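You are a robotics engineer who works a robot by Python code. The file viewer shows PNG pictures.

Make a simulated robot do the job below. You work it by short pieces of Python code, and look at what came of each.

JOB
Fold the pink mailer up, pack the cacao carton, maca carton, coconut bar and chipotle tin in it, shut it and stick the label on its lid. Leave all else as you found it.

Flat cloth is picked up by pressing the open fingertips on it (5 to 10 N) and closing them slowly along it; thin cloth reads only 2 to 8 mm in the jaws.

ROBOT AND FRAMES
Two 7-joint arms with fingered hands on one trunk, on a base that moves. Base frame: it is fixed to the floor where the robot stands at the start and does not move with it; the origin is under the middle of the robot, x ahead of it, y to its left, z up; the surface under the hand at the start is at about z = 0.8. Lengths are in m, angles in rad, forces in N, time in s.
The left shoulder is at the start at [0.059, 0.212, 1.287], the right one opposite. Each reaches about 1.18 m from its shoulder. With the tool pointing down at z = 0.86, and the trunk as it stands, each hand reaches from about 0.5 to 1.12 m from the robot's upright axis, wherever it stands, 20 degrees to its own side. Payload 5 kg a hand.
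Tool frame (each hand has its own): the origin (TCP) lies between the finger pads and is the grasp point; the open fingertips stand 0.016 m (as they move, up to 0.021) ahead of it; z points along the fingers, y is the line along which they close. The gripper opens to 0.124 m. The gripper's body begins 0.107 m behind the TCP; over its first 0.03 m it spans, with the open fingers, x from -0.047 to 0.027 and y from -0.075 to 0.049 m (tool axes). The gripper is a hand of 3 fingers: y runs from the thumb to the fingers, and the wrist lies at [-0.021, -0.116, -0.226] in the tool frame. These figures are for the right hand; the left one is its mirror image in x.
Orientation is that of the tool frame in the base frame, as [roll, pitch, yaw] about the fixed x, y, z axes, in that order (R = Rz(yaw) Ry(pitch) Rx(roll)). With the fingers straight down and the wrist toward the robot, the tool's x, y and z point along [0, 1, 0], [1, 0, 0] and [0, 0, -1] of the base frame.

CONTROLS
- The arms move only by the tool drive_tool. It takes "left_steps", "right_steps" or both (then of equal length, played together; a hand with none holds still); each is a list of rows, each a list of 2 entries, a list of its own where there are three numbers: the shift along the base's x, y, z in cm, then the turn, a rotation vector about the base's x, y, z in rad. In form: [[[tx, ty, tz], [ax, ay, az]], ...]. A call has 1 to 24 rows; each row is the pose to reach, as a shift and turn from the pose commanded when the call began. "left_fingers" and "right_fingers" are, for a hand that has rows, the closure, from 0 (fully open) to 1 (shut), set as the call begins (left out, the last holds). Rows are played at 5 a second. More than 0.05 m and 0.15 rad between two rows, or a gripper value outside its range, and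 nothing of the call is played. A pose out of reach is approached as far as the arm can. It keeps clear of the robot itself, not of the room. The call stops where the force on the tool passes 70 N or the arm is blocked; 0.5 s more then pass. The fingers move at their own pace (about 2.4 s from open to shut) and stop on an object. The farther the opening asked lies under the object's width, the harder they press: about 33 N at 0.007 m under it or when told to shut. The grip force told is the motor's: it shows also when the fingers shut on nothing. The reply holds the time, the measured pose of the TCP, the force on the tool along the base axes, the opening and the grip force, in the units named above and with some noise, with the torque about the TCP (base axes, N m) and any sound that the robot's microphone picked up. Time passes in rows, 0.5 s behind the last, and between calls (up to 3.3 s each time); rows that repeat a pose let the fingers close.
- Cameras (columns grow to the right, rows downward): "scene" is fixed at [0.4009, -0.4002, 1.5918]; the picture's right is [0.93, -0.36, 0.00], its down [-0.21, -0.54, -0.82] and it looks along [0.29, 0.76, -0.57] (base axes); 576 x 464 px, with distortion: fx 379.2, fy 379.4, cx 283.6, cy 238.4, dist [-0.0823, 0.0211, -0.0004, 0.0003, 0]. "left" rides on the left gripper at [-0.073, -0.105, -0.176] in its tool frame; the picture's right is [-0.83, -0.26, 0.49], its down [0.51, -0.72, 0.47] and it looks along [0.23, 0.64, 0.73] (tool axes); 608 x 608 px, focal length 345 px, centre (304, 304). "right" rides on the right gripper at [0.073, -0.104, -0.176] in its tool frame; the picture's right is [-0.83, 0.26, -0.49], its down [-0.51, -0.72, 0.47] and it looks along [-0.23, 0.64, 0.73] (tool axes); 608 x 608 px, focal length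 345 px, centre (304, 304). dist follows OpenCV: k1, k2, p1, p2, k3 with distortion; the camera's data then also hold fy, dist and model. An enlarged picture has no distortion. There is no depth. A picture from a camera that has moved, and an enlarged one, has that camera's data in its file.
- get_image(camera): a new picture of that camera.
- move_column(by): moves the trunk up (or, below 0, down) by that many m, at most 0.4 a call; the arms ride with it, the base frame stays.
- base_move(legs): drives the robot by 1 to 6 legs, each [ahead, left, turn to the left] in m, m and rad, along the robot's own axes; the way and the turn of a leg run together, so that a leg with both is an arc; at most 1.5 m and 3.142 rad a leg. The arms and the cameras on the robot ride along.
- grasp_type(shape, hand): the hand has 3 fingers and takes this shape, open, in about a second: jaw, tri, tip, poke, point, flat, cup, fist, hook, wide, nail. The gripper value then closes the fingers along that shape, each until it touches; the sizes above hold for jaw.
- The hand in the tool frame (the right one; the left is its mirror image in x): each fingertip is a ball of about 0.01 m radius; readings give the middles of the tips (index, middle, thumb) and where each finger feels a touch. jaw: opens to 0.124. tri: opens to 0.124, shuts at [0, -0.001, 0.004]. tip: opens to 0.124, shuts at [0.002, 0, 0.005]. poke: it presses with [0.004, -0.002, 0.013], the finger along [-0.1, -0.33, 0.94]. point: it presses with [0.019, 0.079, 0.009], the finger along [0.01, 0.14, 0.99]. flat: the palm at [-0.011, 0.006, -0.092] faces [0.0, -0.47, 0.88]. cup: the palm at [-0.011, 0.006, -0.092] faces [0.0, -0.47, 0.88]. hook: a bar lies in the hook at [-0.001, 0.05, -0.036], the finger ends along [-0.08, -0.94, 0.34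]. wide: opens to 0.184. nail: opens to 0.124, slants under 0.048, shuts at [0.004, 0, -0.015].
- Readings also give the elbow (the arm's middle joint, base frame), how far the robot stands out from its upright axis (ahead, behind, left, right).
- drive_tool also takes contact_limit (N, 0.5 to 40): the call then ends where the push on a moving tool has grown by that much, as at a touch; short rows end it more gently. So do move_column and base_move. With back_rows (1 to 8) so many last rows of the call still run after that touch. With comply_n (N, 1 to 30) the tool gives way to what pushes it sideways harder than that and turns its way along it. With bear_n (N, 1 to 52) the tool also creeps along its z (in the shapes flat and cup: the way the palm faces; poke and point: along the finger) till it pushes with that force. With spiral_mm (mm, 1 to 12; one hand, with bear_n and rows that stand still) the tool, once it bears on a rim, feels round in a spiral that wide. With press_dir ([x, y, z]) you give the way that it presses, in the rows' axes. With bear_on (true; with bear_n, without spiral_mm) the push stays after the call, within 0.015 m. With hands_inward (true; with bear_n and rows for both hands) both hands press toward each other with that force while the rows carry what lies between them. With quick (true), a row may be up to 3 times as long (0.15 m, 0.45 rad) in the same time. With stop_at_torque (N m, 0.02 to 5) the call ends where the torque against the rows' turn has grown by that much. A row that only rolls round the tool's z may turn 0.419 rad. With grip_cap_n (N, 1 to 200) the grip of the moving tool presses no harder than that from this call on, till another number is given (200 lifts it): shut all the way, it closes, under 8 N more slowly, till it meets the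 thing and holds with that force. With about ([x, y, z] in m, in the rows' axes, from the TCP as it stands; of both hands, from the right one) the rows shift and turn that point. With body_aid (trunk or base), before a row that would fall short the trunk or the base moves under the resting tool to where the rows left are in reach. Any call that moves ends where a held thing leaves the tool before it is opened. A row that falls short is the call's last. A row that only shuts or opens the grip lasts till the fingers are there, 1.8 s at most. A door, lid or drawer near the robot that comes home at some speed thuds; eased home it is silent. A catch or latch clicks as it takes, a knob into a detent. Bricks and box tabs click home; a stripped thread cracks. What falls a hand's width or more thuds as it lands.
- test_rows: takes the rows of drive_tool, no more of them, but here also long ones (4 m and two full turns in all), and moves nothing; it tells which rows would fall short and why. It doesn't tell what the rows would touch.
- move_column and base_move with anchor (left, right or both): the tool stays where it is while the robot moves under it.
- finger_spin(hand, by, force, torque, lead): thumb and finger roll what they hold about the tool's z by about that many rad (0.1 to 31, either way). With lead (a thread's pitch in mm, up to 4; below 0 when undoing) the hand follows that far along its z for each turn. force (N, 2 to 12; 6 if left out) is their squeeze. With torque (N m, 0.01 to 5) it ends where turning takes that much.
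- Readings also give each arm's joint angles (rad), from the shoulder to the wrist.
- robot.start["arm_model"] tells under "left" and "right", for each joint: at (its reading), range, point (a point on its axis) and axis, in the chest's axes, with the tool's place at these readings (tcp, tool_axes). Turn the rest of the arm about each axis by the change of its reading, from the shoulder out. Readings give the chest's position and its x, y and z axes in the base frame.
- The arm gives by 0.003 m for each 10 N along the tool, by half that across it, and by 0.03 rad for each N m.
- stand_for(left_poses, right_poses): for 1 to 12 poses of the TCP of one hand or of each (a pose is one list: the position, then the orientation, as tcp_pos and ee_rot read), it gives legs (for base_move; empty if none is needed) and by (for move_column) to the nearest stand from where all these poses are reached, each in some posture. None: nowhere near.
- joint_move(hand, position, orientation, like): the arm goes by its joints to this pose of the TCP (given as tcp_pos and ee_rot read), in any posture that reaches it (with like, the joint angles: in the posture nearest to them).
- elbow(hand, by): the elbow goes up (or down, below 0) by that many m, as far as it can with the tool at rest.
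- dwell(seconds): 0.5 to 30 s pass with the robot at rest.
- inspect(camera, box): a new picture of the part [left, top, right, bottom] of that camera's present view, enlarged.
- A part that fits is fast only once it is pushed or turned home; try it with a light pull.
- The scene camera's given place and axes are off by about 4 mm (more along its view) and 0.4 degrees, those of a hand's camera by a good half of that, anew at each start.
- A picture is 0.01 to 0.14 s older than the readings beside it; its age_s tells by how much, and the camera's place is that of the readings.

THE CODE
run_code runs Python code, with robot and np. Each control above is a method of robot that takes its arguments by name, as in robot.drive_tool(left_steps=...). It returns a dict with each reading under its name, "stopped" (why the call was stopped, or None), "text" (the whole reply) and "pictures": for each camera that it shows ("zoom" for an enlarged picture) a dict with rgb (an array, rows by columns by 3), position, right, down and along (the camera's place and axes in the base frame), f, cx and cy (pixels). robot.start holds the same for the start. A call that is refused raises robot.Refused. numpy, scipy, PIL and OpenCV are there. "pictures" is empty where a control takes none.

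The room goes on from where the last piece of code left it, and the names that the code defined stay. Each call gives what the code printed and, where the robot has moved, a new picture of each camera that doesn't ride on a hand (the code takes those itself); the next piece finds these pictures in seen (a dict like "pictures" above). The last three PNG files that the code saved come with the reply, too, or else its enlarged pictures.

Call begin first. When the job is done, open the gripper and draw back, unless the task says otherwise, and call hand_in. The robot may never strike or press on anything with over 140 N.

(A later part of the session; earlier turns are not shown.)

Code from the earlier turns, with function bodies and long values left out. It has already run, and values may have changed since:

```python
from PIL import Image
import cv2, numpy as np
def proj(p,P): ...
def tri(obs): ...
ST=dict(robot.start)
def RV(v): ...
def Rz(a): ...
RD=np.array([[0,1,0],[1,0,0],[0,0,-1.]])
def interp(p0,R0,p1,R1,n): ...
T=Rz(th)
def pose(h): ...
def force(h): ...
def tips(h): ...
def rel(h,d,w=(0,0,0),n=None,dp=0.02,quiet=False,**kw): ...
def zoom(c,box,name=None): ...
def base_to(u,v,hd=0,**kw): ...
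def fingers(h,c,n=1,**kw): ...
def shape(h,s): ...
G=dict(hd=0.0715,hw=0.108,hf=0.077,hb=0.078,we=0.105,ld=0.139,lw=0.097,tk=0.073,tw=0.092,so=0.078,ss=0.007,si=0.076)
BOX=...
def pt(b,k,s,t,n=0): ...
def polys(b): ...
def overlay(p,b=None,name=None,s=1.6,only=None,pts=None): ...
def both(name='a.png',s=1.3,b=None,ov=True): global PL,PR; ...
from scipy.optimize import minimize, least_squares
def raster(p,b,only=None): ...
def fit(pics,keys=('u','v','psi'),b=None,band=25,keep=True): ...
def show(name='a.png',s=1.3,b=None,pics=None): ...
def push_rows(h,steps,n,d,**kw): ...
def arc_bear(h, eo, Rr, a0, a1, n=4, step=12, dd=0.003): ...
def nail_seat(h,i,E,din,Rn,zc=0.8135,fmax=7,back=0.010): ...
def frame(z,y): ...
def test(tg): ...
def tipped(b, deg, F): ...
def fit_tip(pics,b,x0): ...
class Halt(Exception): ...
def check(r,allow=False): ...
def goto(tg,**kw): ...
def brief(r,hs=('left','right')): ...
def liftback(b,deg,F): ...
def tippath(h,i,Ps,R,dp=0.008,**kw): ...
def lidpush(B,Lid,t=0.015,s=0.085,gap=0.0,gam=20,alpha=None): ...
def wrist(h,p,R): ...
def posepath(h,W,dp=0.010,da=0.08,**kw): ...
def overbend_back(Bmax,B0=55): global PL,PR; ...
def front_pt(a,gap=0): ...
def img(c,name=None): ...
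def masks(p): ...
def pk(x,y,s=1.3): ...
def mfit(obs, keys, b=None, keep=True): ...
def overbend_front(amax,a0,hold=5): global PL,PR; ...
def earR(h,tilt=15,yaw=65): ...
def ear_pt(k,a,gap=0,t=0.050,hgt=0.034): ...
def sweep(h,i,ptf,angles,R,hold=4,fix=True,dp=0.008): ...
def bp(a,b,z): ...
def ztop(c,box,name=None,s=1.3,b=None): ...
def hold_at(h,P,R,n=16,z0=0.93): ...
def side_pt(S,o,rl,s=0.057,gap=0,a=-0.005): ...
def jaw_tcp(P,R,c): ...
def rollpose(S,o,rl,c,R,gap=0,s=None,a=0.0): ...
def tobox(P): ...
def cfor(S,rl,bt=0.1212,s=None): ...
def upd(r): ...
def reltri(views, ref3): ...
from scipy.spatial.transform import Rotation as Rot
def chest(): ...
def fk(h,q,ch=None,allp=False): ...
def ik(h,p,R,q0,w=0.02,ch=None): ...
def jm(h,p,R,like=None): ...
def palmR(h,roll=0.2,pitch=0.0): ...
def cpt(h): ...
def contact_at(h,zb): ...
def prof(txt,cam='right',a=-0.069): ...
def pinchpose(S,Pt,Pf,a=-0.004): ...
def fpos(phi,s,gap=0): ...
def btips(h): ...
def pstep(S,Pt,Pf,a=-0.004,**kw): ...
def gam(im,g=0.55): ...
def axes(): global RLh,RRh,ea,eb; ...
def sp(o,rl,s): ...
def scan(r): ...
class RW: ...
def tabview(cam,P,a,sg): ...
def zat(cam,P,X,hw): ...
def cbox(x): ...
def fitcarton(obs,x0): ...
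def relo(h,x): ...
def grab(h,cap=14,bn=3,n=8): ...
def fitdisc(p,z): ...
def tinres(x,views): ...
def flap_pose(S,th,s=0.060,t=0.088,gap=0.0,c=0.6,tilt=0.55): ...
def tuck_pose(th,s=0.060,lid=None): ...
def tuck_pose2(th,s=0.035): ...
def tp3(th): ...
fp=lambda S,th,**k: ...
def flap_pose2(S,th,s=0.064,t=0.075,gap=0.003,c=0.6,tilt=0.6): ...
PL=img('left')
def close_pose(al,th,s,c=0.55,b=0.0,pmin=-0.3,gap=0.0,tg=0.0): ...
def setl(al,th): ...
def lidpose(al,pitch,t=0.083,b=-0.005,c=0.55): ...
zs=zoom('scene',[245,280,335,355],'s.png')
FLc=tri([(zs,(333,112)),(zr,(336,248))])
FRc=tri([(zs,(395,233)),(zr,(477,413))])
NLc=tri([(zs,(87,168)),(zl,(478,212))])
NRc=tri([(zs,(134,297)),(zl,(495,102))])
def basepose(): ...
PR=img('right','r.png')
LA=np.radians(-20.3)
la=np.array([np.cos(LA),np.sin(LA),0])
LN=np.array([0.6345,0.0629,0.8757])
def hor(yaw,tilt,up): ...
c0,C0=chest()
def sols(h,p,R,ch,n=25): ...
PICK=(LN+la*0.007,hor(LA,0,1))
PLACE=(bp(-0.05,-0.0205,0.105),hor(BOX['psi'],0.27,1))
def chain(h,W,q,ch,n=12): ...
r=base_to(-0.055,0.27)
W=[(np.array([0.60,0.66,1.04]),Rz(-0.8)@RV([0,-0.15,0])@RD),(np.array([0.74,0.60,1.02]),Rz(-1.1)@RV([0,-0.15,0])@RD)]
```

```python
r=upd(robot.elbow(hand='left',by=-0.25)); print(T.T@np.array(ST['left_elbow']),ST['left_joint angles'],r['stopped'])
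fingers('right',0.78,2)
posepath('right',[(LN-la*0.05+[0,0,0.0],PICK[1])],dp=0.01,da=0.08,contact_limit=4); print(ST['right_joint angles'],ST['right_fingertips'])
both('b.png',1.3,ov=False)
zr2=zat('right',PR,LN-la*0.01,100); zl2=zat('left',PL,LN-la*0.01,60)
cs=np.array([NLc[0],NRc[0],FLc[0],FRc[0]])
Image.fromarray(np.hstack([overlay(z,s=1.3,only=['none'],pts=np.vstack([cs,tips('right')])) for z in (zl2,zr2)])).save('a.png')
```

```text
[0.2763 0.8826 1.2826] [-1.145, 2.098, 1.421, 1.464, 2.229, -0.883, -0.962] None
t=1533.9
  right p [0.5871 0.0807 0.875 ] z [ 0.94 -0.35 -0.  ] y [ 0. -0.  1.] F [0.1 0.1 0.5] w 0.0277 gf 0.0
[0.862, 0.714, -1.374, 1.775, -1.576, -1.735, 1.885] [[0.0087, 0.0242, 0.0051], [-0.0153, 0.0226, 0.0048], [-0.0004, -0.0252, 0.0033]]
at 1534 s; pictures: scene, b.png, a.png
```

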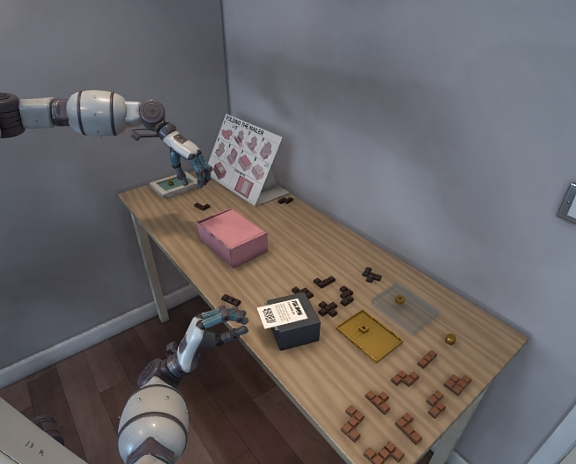

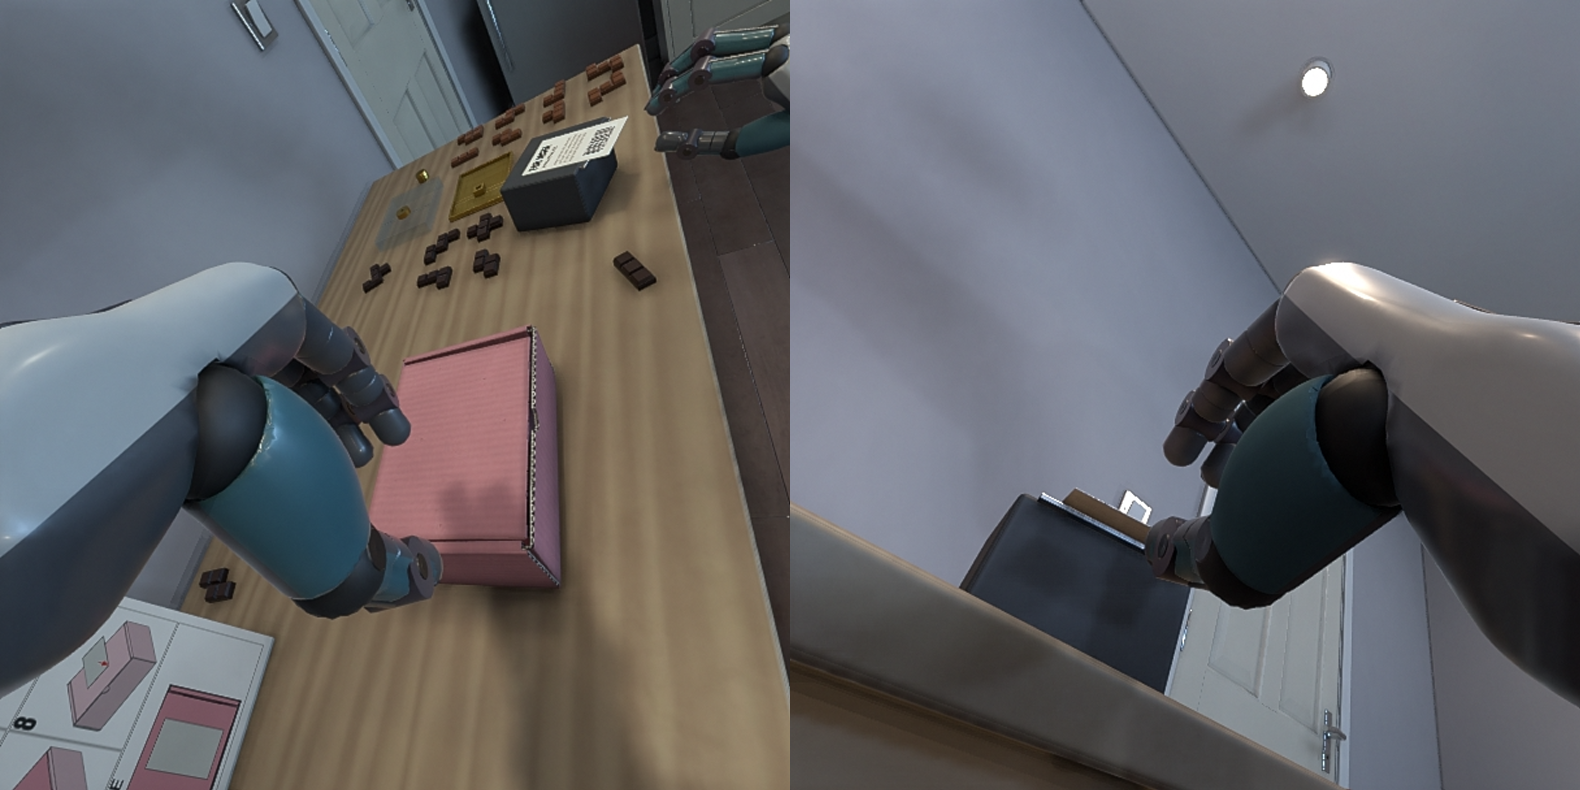

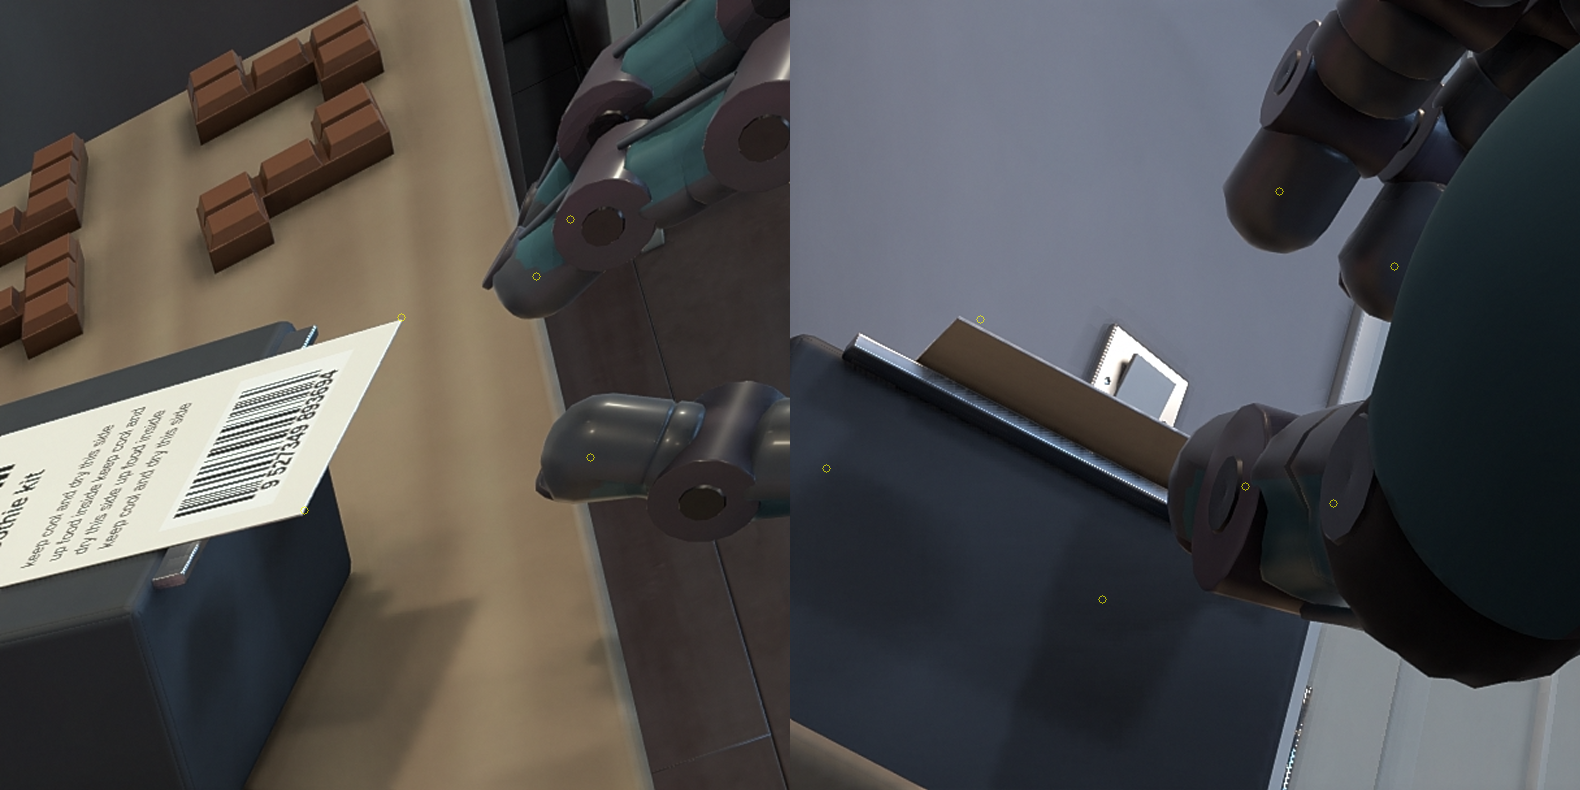

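```python
print(tri([(zr2,((959-790)/1.3,317/1.3)),(zl2,(302/1.3,513/1.3)),(zs,(87,168))]))
print(tri([(zr2,((959-790)/1.3,317/1.3)),(zl2,(302/1.3,513/1.3))]))
print('bar',tri([(zr2,((860-790)/1.3,334/1.3)),(zl2,(184/1.3,573/1.3))]))
pL=np.array([0.70,0.62,1.05]); RL_=Rz(-1.1)@RV([0,-0.15,0])@RD
qn,e=ik('left',pL,RL_,[1.26,0.79,-0.8,1.5,1.76,-1.5,-0.93]); print(qn,e,fk('left',qn,None,True)[2][3])
q0=np.array(ST['left_joint angles'])
for t in np.linspace(0,1,7):
    p,R,P=fk('left',q0+(qn-q0)*t,None,True); print(np.round(p,2),np.round(P[3],2),np.round(P[5],2))
```

```text
(array([0.6482, 0.1005, 0.8744]), [6.7150358291009224, 4.826606051987743, 2.481664393117982])
(array([0.6486, 0.101 , 0.875 ]), [5.823443332952297, 4.796516625778978])
bar (array([0.6751, 0.1037, 0.8739]), [5.404825960873933, 4.366583667708131])
[ 1.298   0.9823 -0.6271  1.5692  1.7264 -1.3018 -0.7394] 0.00020439262190018173 [0.2431 0.8726 1.1257]
[0.74 0.6  1.02] [0.28 0.88 1.28] [0.69 0.74 1.23]
[0.7  0.78 1.09] [0.18 0.93 1.34] [0.62 0.87 1.32]
[0.62 0.91 1.12] [0.09 0.95 1.34] [0.53 0.98 1.34]
[0.57 0.95 1.08] [0.04 0.96 1.27] [0.47 1.03 1.3 ]
[0.57 0.9  1.02] [0.05 0.95 1.18] [0.48 1.01 1.23]
[0.63 0.78 1.  ] [0.13 0.92 1.12] [0.56 0.92 1.2 ]
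[0.7  0.62 1.05] [0.24 0.87 1.13] [0.65 0.76 1.26]
at 1534 s; pictures: none, as the robot has not moved
```

```python
posepath('left',[W[0],(np.array([0.52,0.68,1.04]),Rz(-0.7)@RV([0,-0.15,0])@RD)],dp=0.02,da=0.08); print(T.T@np.array(ST['left_elbow']),ST['left_joint angles'])
r=upd(robot.elbow(hand='left',by=-0.3)); print(T.T@np.array(ST['left_elbow']),ST['left_joint angles'],r['stopped'])
if ST['left_joint angles'][0]>0.3:
    for W1 in W:
        posepath('left',[W1],dp=0.02,da=0.08); print(T.T@np.array(ST['left_elbow']),ST['left_joint angles'])
```

```text
t=1537.0
  left p [0.5213 0.6819 1.0411] z [ 0.12 -0.09 -0.99] y [ 0.76 -0.63  0.15] F [ 0.5 -0.1 -0.5] w 0.0497 gf 0.0
[0.0111 0.964  1.2689] [-0.642, 1.511, 0.979, 2.114, 1.719, -0.759, -0.305]
[0.082  0.8439 0.9682] [0.543, 0.812, 0.342, 2.114, 1.337, -1.562, -0.34] None
t=1542.5
  left p [0.5979 0.6586 1.0389] z [ 0.1  -0.1  -0.99] y [ 0.69 -0.71  0.14] F [-0.4  0.1 -0.2] w 0.0497 gf 0.0
[0.1564 0.8333 0.984 ] [0.773, 0.798, 0.106, 1.927, 1.332, -1.546, -0.436]
t=1544.6
  left p [0.7426 0.5984 1.0211] z [ 0.07 -0.14 -0.99] y [ 0.45 -0.88  0.15] F [-0.2  0.4 -0.7] w 0.0497 gf 0.1
[0.2981 0.7598 1.0192] [1.166, 0.62, -0.197, 1.457, 1.347, -1.602, -0.798]
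at 1545 s; pictures: scene
```

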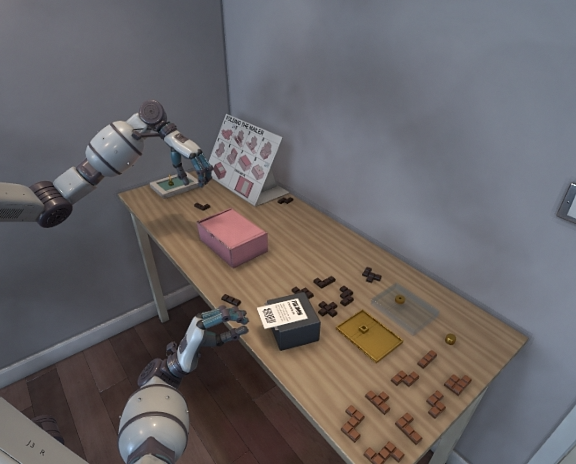

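```python
LN=np.array([0.6355,0.065,0.8752])
posepath('right',[(LN-la*0.02+[0,0,0.0005],PICK[1])],dp=0.006,contact_limit=3)
posepath('right',[(LN+la*0.005+[0,0,0.0005],PICK[1])],dp=0.003,contact_limit=2)
fingers('right',0.88,2); print(ST['right_fingertips'],ST['right_touch'],pose('right')[0])
def views(X,name='a.png',hl=50,hr=90,hs=40):
    global PL,PR,zl2,zr2,zs2
    PL=img('left');PR=img('right');S=img('scene')
    zl2=zat('left',PL,X,hl); zr2=zat('right',PR,X,hr); c=proj(S,X)[0]; zs2=zoom('scene',[c[0]-hs*1.24,c[1]-hs,c[0]+hs*1.24,c[1]+hs])
    Image.fromarray(np.hstack([zl2['rgb'],zr2['rgb']])).save(name); Image.fromarray(zs2['rgb']).save('s.png')
views(LN+la*0.02)
```

```text
t=1546.2
  right p [0.6167 0.0718 0.876 ] z [ 0.94 -0.35  0.01] y [-0.01  0.    1.  ] F [-0.4  0.8  0. ] w 0.0276 gf 0.2
t=1548.4
  right p [0.6415 0.0645 0.8781] z [ 0.94 -0.34 -0.  ] y [ 0. -0.  1.] F [-0.2 -0.1 -0.2] w 0.0276 gf 0.1
[[0.009, 0.0159, 0.0053], [-0.0155, 0.0156, 0.003], [0.0012, -0.0146, 0.0035]] [[0.0141, 0.0399, 0.0156], None, None] [0.6415 0.0645 0.8779]
at 1550 s; pictures: scene, a.png, s.png
```

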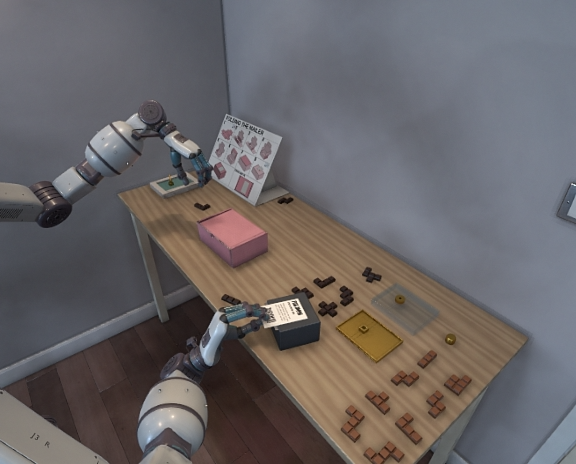

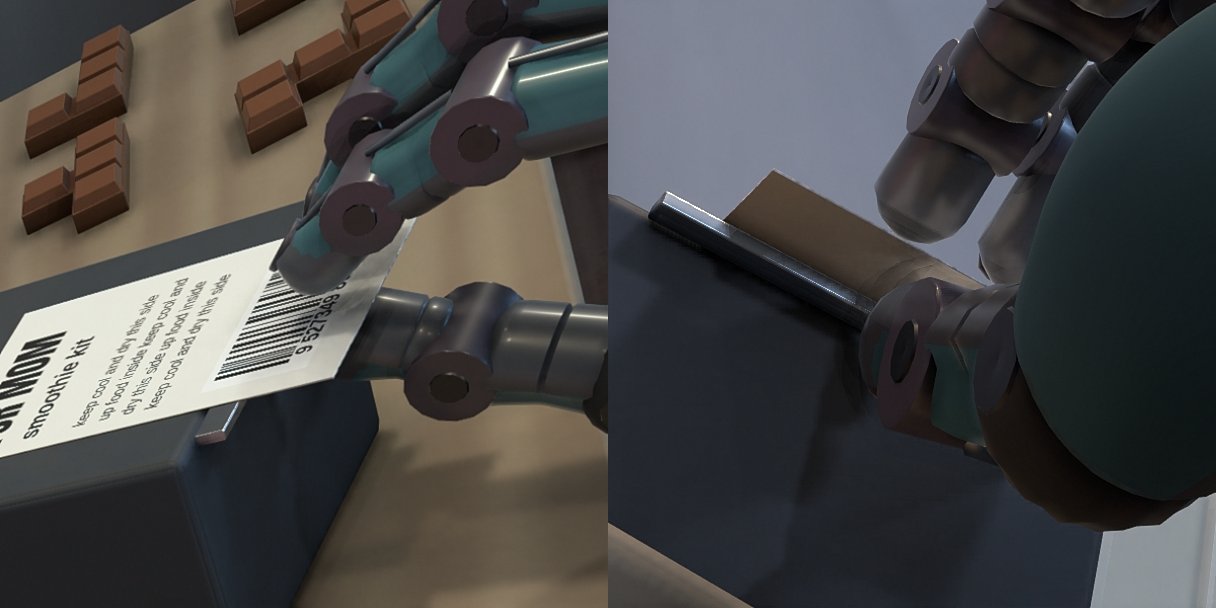

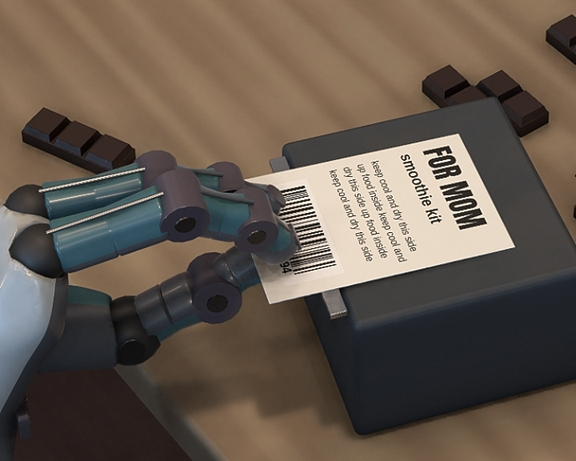

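```python
def meanpose(h,n=4):
    P=[]
    for i in range(n): upd(robot.dwell(seconds=0.5)); P.append(pose(h)[0])
    return np.mean(P,0)
def feel(h,r): return [l for l in r['text'].split('\n') if l.startswith(h+'_touch')]
pm=meanpose('right',3); print(pm)
rel('right',[0,0,0.8757-pm[2]],n=2)
r=fingers('right',1.0,5,grip_cap_n=10); print(ST['right_fingertips'],feel('right',r),ST['right_grip_width'],ST['right_grasp_force'],force('right'),pose('right')[0])
views(LN+la*0.02)
```

```text
[0.6414 0.0645 0.878 ]
t=1551.8
  right p [0.641  0.0638 0.875 ] z [ 0.94 -0.34 -0.  ] y [ 0. -0.  1.] F [ 0.1 -0.4  0.1] w 0.0141 gf 0.0
[[0.0081, 0.0067, 0.0055], [-0.0159, 0.0083, 0.0043], [-0.0004, -0.009, 0.0033]] ['right_touch: [[0.0083, 0.0004, 0.0061], [-0.0155, -0.0002, 0.0032], [0.0003, -0.0014, 0.0032]]'] 0.0 10.2 [0.5659 0.1407 0.9   ] [0.6408 0.064  0.8755]
at 1553 s; pictures: scene, a.png, s.png
```

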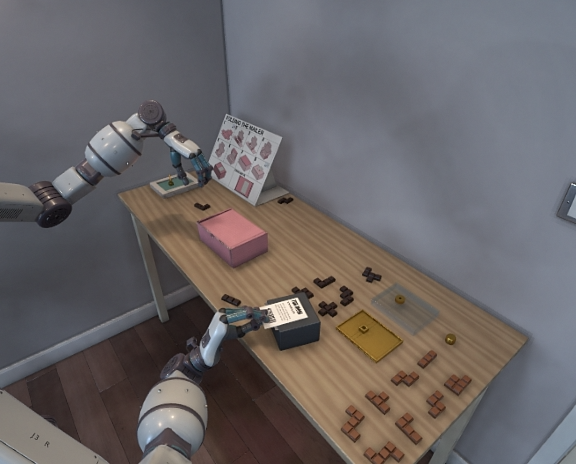

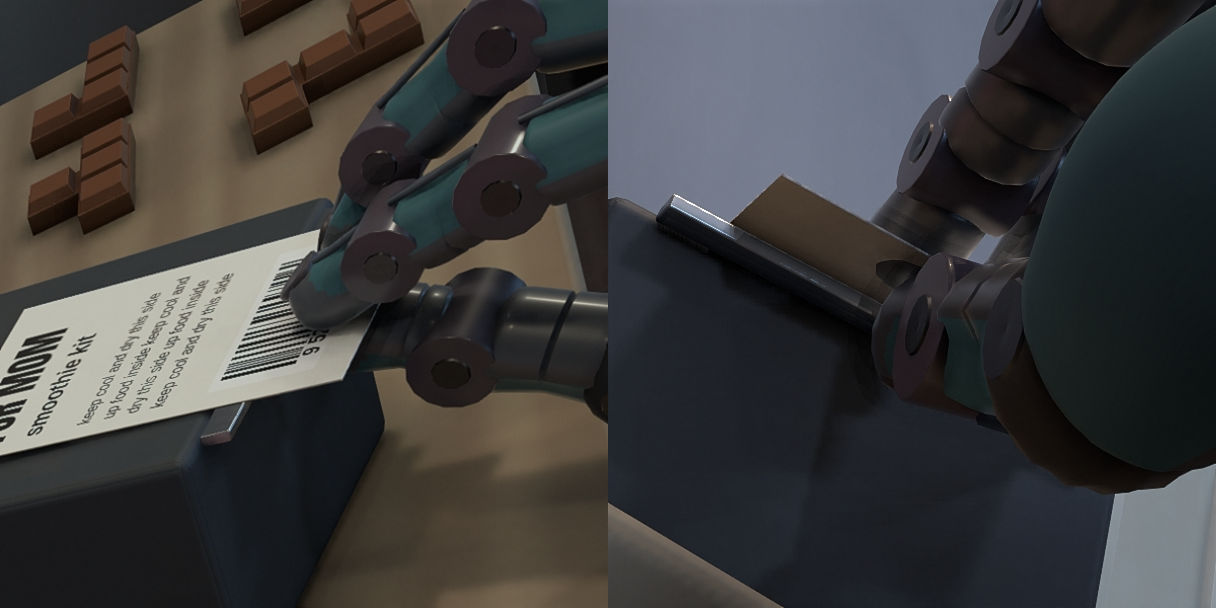

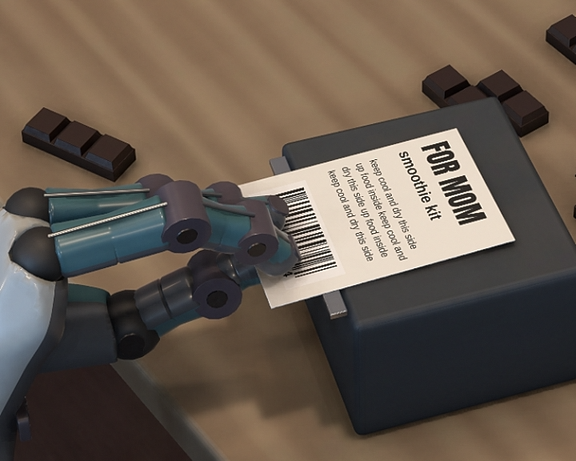

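```python
r=rel('right',np.array([0,0,0.006])-la*0.002,n=6,contact_limit=4); print(feel('right',r))
if not r['stopped']:
    r=rel('right',np.array([0,0,0.03])-la*0.005,n=10,contact_limit=4); print(feel('right',r))
views(pose('right')[0]+la*0.045,hl=65,hr=140)
```

```text
t=1554.9
  right p [0.6407 0.0645 0.8806] z [ 0.94 -0.34 -0.  ] y [ 0. -0.  1.] F [-0.1  0.4  0.4] w 0.0000 gf 10.2
  + right_touch: [[0.0081, -0.0001, 0.0049], [-0.0159, 0.0014, 0.0037], [0.0003, -0.0008, 0.0024]]
['right_touch: [[0.0081, -0.0001, 0.0049], [-0.0159, 0.0014, 0.0037], [0.0003, -0.0008, 0.0024]]']
t=1557.4
  right p [0.6351 0.0661 0.9102] z [ 0.94 -0.34 -0.  ] y [ 0. -0.  1.] F [-0.2 -0.1  0. ] w 0.0000 gf 10.4
  + right_touch: [[0.0081, -0.0004, 0.0052], [-0.0152, 0.0, 0.0045], [-0.0002, -0.0015, 0.0043]]
['right_touch: [[0.0081, -0.0004, 0.0052], [-0.0152, 0.0, 0.0045], [-0.0002, -0.0015, 0.0043]]']
at 1557 s; pictures: scene, a.png, s.png
```

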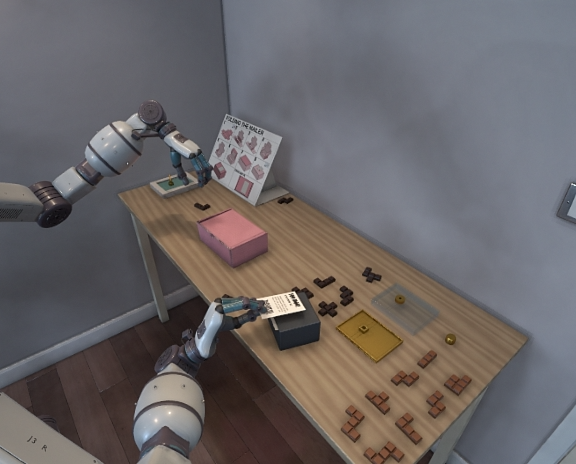

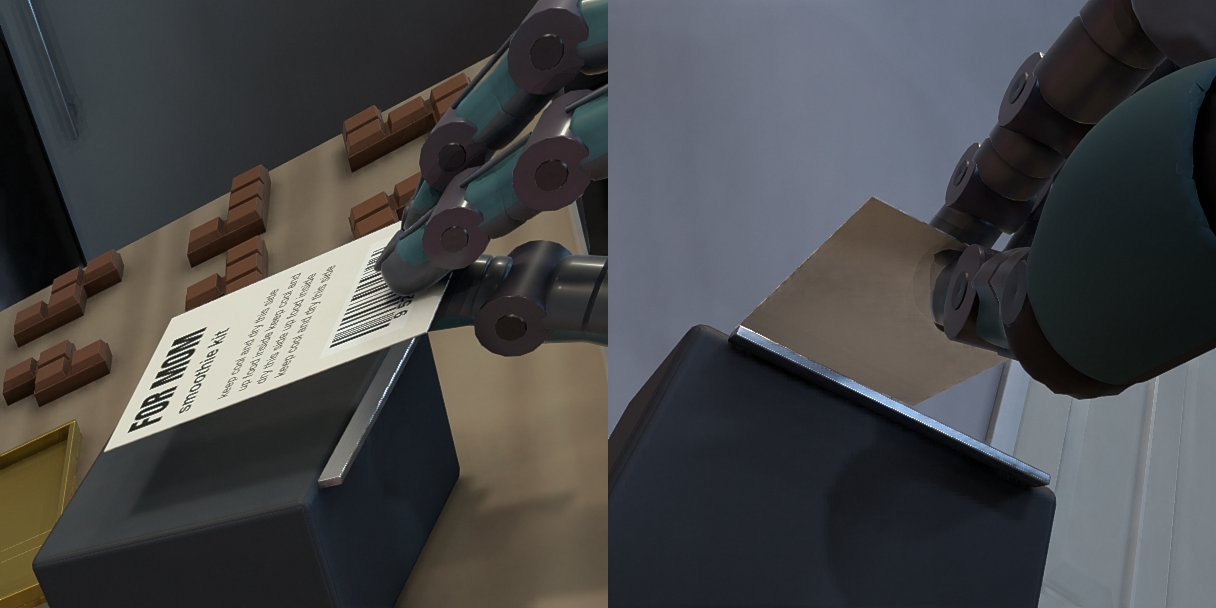

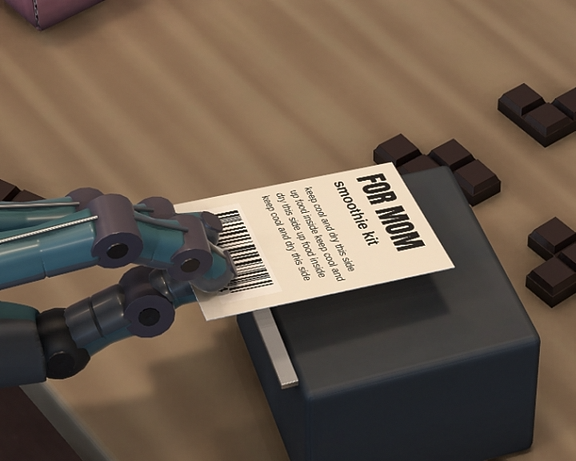

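```python
LW,LL=0.076,0.1135
LC={'FL':(LL,LW/2),'FR':(LL,-LW/2),'NL':(0,LW/2),'NR':(0,-LW/2)}
def fitlabel(obs,P0,R0):
    def mod(x): return P0+x[:3],RV(x[3:])@R0
    def res(x):
        P,R=mod(x); return np.concatenate([(proj(p,P+R@np.array([*LC[k],0]))[0]-uv)/p['f']*500*w for p,k,uv,w in obs]+[x[3:]*2])
    o=least_squares(res,np.zeros(6)); P,R=mod(o.x); print('res',np.round(o.fun[:-3],1)); return P,R
p,R=pose('right')
obs=[(zs2,'FL',(392,162),1),(zs2,'FR',(454,267),1),(zs2,'NR',(206,320),1),(zs2,'NL',(174,205),1),(zl2,'FL',(104,452),1),(zl2,'FR',(172,318),1),(zl2,'NL',(431,331),1),(zr2,'NL',(266,197),0.4)]
Pl,Rl=fitlabel(obs,p-la*0.005,Rz(LA)); print(Pl,Rot.from_matrix(Rl).as_euler('xyz',degrees=True))
LPt=R.T@(Pl-p); LRt=R.T@Rl; print(LPt,LRt)
def labelpose(a,b,z,tilt,yaw=0,roll=0):
    # far edge middle at (a,b,z) in box coords
    Rl=Rz(BOX['psi']+yaw)@RV([0,tilt,0])@RV([roll,0,0]); P=bp(a,b,z)-Rl@np.array([LL,0,0]); R=Rl@LRt.T
    return P-R@LPt,R
W=[(p+[0,0,0.05],R),(np.array([0.68,0.30,0.97]),hor(-0.1,0.1,1)),labelpose(0.06,-0.0205,0.13,0.22)]
print(W[-1][0])
test({'right':W})
```

```text
res [ 0.8 -0.8  1.1 -0.5  1.  -0.6 -3.2 -0.3  0.9 -0.3  0.9  0.3 -1.1  0.5  0.7  0.6]
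[0.6299 0.0658 0.91  ] [ -2.6685   4.0267 -18.4013]
[-0.0021 -0.0002 -0.0047] [[ 0.0282  0.9984  0.0495]
 [-0.0681 -0.0475  0.9965]
 [ 0.9973 -0.0315  0.0666]]
[0.7505 0.4494 0.9564]
every row is in reach
right fingertips at the last pose, as now bent (base frame): [[0.589, 0.658, 0.963], [0.596, 0.635, 0.964], [0.587, 0.649, 0.948]]
at 1557 s; pictures: scene
```

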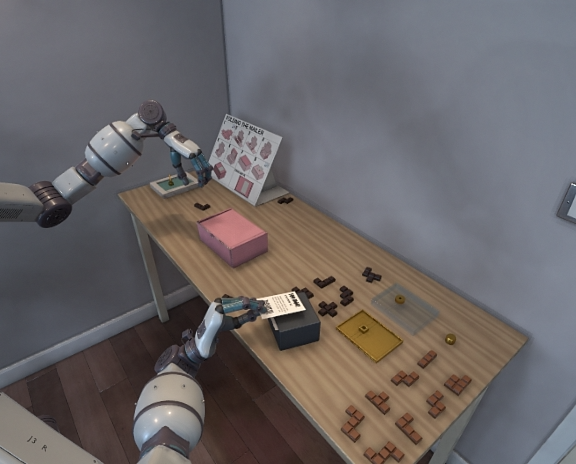

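```python
RLv=Rz(-1.25)@RV([0,-0.15,0])@RD
test({'left':[(np.array([0.86,0.60,0.99]),RLv)]})
posepath('left',[(np.array([0.86,0.60,0.99]),RLv)],dp=0.02); print(ST['left_joint angles'],T.T@np.array(ST['left_elbow']))
r=posepath('right',W,dp=0.012,da=0.04); print(ST['right_joint angles'],T.T@np.array(ST['right_elbow']),feel('right',r))
setl(-1.5,88)
views(bp(0,-0.01,0.10),hl=150,hr=200,hs=40)
Image.fromarray(np.hstack([overlay(p,s=1.3,only=['none']) for p in (PL,PR)])).save('b.png')
```

```text
every row is in reach
left fingertips at the last pose, as now bent (base frame): [[0.658, 0.793, 0.991], [0.679, 0.808, 0.991], [0.626, 0.855, 0.982]]
t=1559.4
  left p [0.8602 0.6016 0.9915] z [ 0.05 -0.14 -0.99] y [ 0.31 -0.94  0.15] F [-0.7 -0.1  0.1] w 0.0497 gf 0.0
[1.491, 0.457, -0.335, 0.813, 1.3, -1.609, -1.225] [0.4054 0.6884 1.1096]
t=1568.2
  right p [0.7498 0.4482 0.9556] z [ 0.99 -0.01 -0.16] y [ 0.16 -0.05  0.99] F [0.9 0.3 0.6] w 0.0000 gf 10.0
  + right_touch: [[0.0079, -0.0012, 0.0058], [-0.0162, -0.0001, 0.003], [0.0004, -0.0013, 0.004]]
[1.154, 0.147, -1.368, 1.429, -1.332, -1.346, 1.829] [0.3406 0.0302 0.9342] ['right_touch: [[0.0079, -0.0012, 0.0058], [-0.0162, -0.0001, 0.003], [0.0004, -0.0013, 0.004]]']
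at 1568 s; pictures: scene, a.png, s.png, b.png
```

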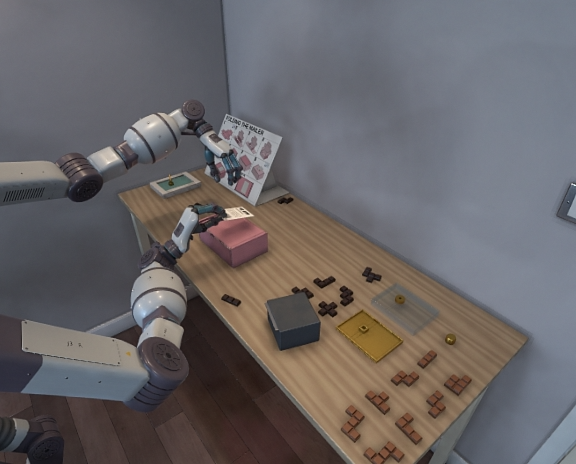

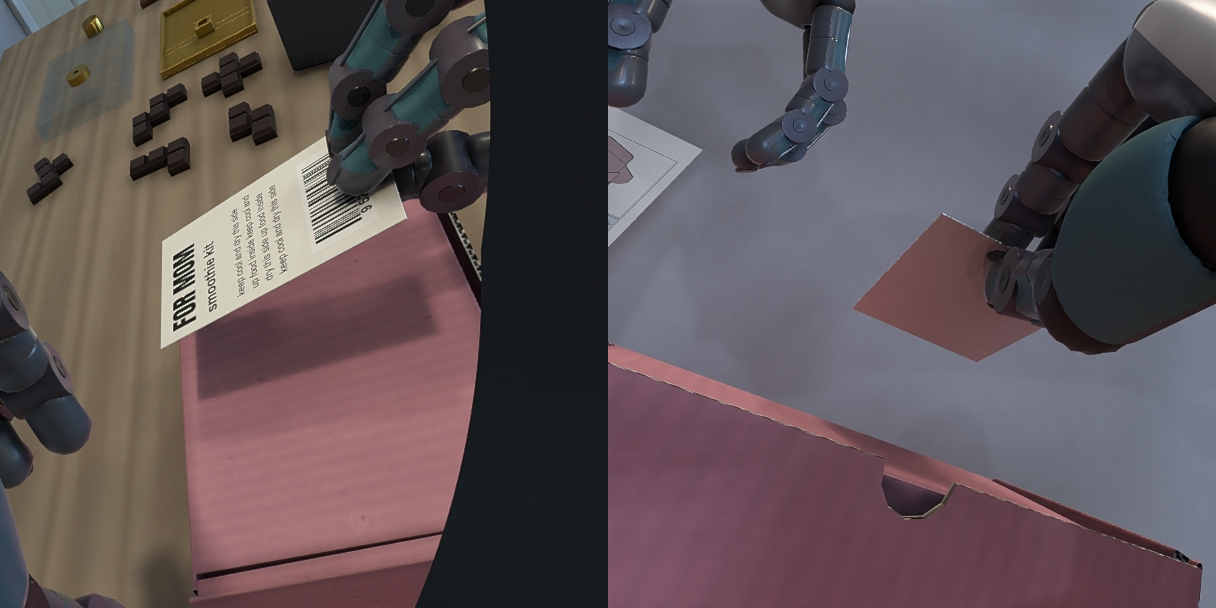

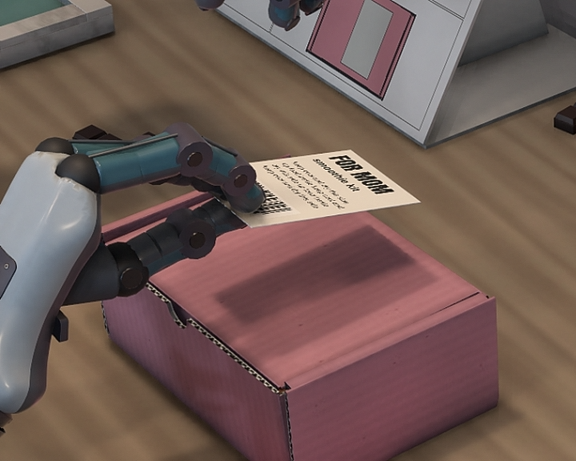

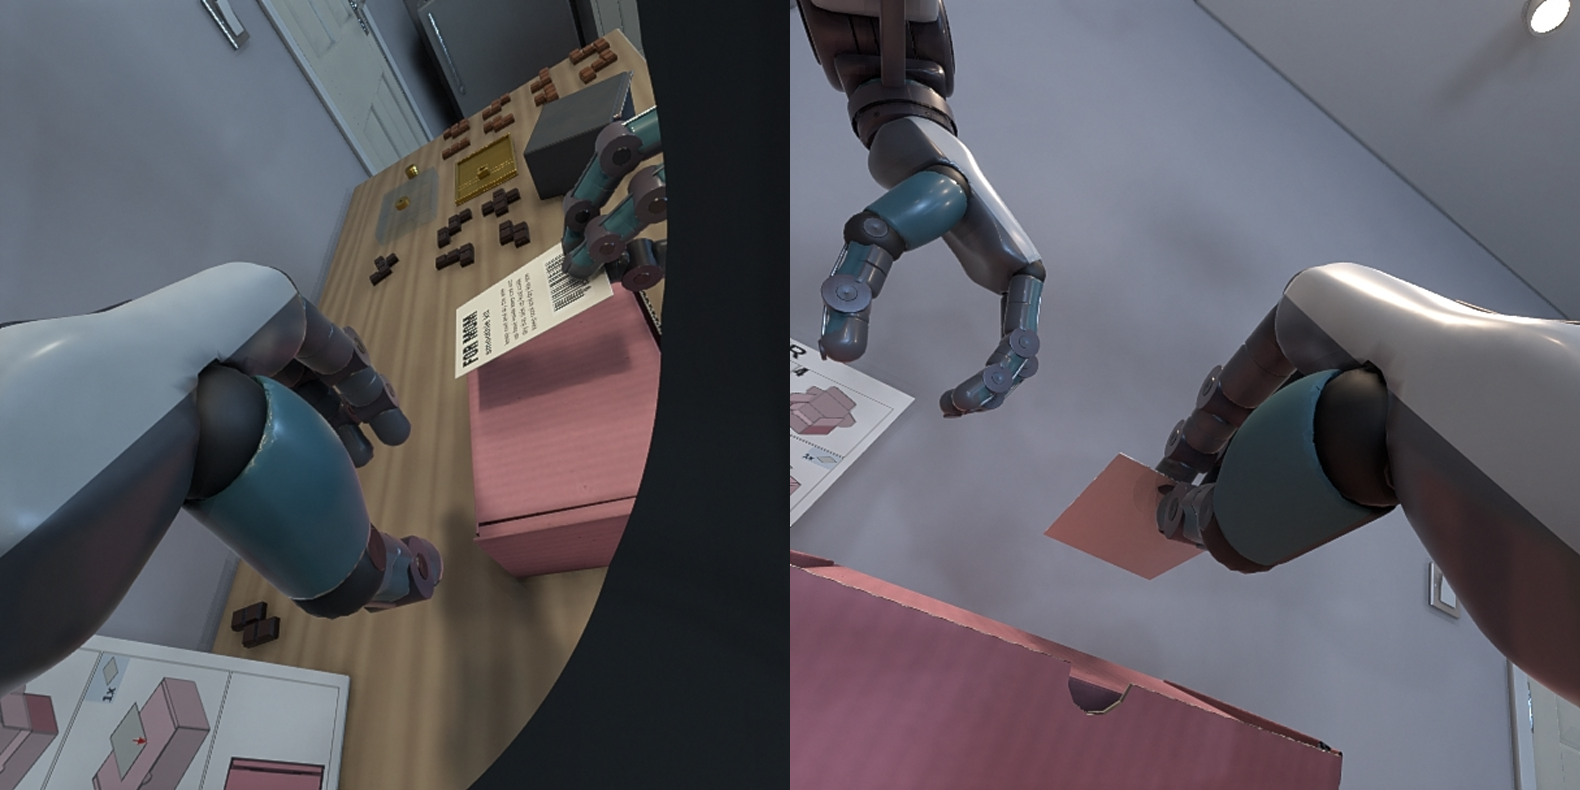

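```python
RLv=Rz(-0.95)@RV([0,-0.15,0])@RD
posepath('left',[(np.array([0.83,0.585,0.98]),RLv)],dp=0.02); print(ST['left_joint angles'],T.T@np.array(ST['left_elbow']))
views(bp(0,0.0,0.08),hl=150,hr=200,hs=40)
def lcorners():
    p,R=pose('right'); return np.array([p+R@(LPt+LRt@np.array([*LC[k],0])) for k in ('FL','FR','NR','NL')])
Image.fromarray(overlay(zl2,s=1.6,pts=lcorners(),only=['F','B','Lid','SL','SR','SL1','SR1'])).save('a.png')
Image.fromarray(overlay(zs2,s=1.8,pts=lcorners(),only=['F','B','Lid','SL','SR','SL1','SR1'])).save('s.png')
print(G)
```

```text
t=1569.3
  left p [0.8281 0.5849 0.9793] z [ 0.09 -0.12 -0.99] y [ 0.57 -0.81  0.15] F [-0.1 -0.2  0.5] w 0.0497 gf 0.0
[1.265, 0.524, -0.278, 1.227, 1.203, -1.452, -0.806] [0.3461 0.7174 1.0318]
{'hd': 0.0715, 'hw': 0.108, 'hf': 0.077, 'hb': 0.078, 'we': 0.105, 'ld': 0.139, 'lw': 0.097, 'tk': 0.073, 'tw': 0.092, 'so': 0.078, 'ss': 0.007, 'si': 0.076}
at 1569 s; pictures: scene, a.png, s.png
```

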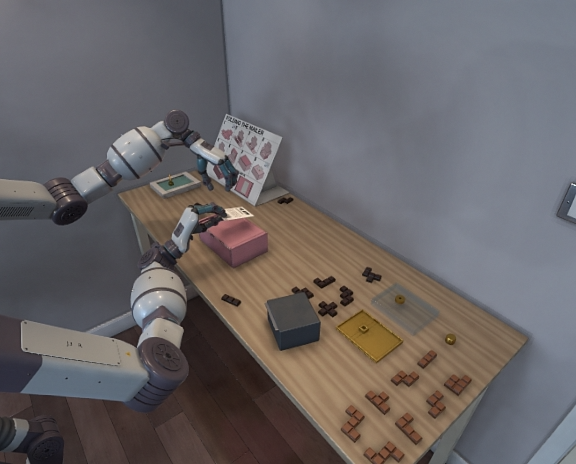

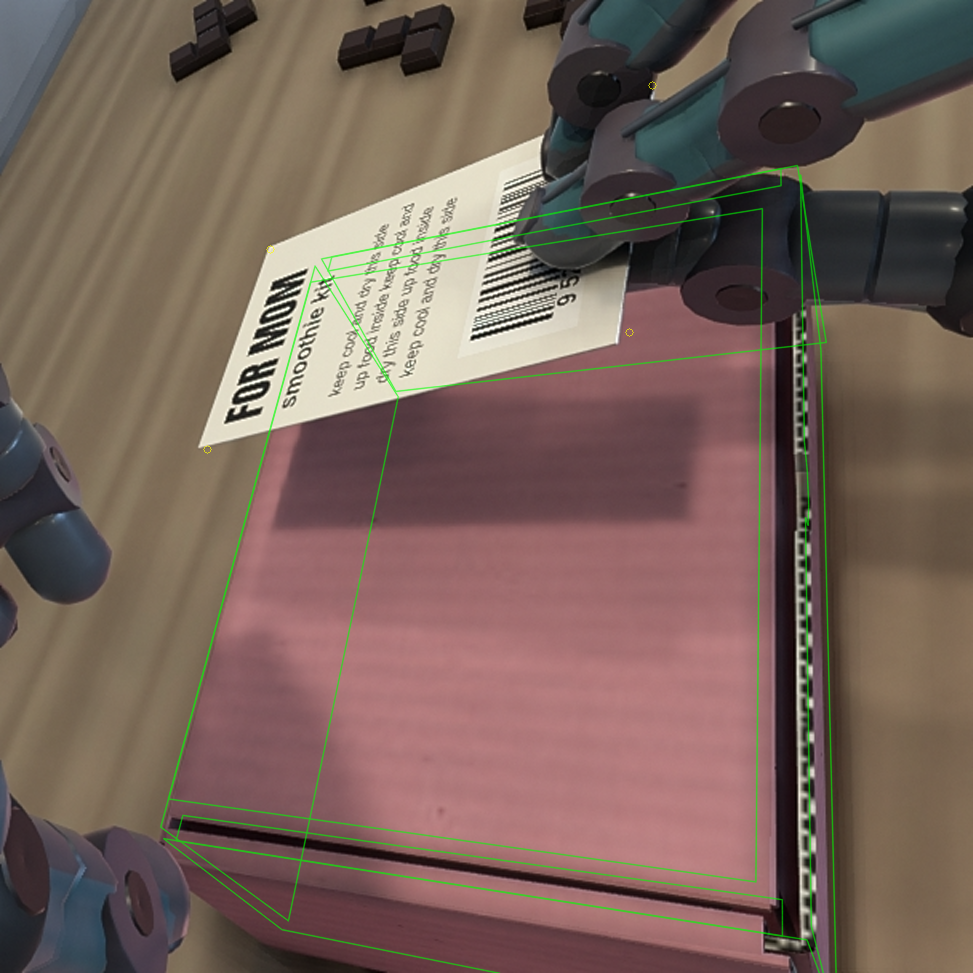

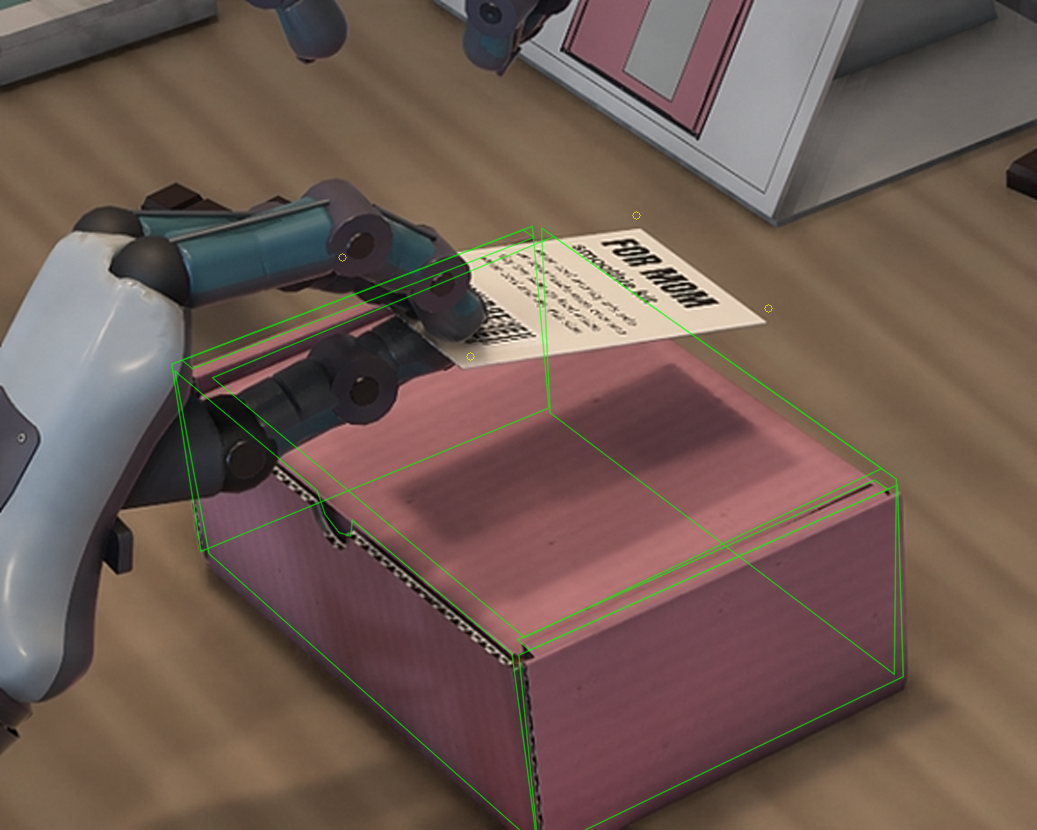

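```python
shape('left','poke'); print(ST['left_fingertips'])
r=posepath('right',[labelpose(0.058,-0.0205,0.10,0.29),labelpose(0.058,-0.0205,0.085,0.29)],dp=0.004,da=0.02,contact_limit=3); print(feel('right',r),tobox(lcorners()[0]),tobox(lcorners()[1]),btips('right'))
def lviews(hl=150):
    views(bp(0,0.0,0.08),hl=hl,hr=200,hs=30)
    Image.fromarray(overlay(zl2,s=1.6,pts=np.vstack([lcorners(),TG]),only=['Lid'])).save('a.png')
    Image.fromarray(overlay(zs2,s=1.8,pts=np.vstack([lcorners(),TG]),only=['Lid'])).save('s.png')
TG=np.array([bp(0.003+sa*LL/2,-0.0205+sb*LW/2,0.078+sa*0.0015) for sa in (1,-1) for sb in (1,-1)])
lviews()
```

```text
[[-0.0036, 0.0045, 0.0052], [0.0125, -0.0034, -0.054], [-0.0195, 0.0004, -0.0433]]
t=1573.3
  right p [0.7511 0.45   0.9216] z [ 0.98 -0.01 -0.22] y [ 0.22 -0.04  0.98] F [ 0.4 -0.3  0.3] w 0.0000 gf 9.6
  + right_touch: [[0.008, -0.0011, 0.0045], [-0.0167, 0.0, 0.003], [-0.0005, -0.0011, 0.0043]]
['right_touch: [[0.008, -0.0011, 0.0045], [-0.0167, 0.0, 0.003], [-0.0005, -0.0011, 0.0043]]'] [0.0589 0.0177 0.0882] [ 0.0587 -0.0583  0.0885] [[-0.0389, -0.0105, 0.1244], [-0.0411, -0.0337, 0.1265], [-0.0436, -0.0174, 0.11]]
at 1573 s; pictures: scene, a.png, s.png
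```

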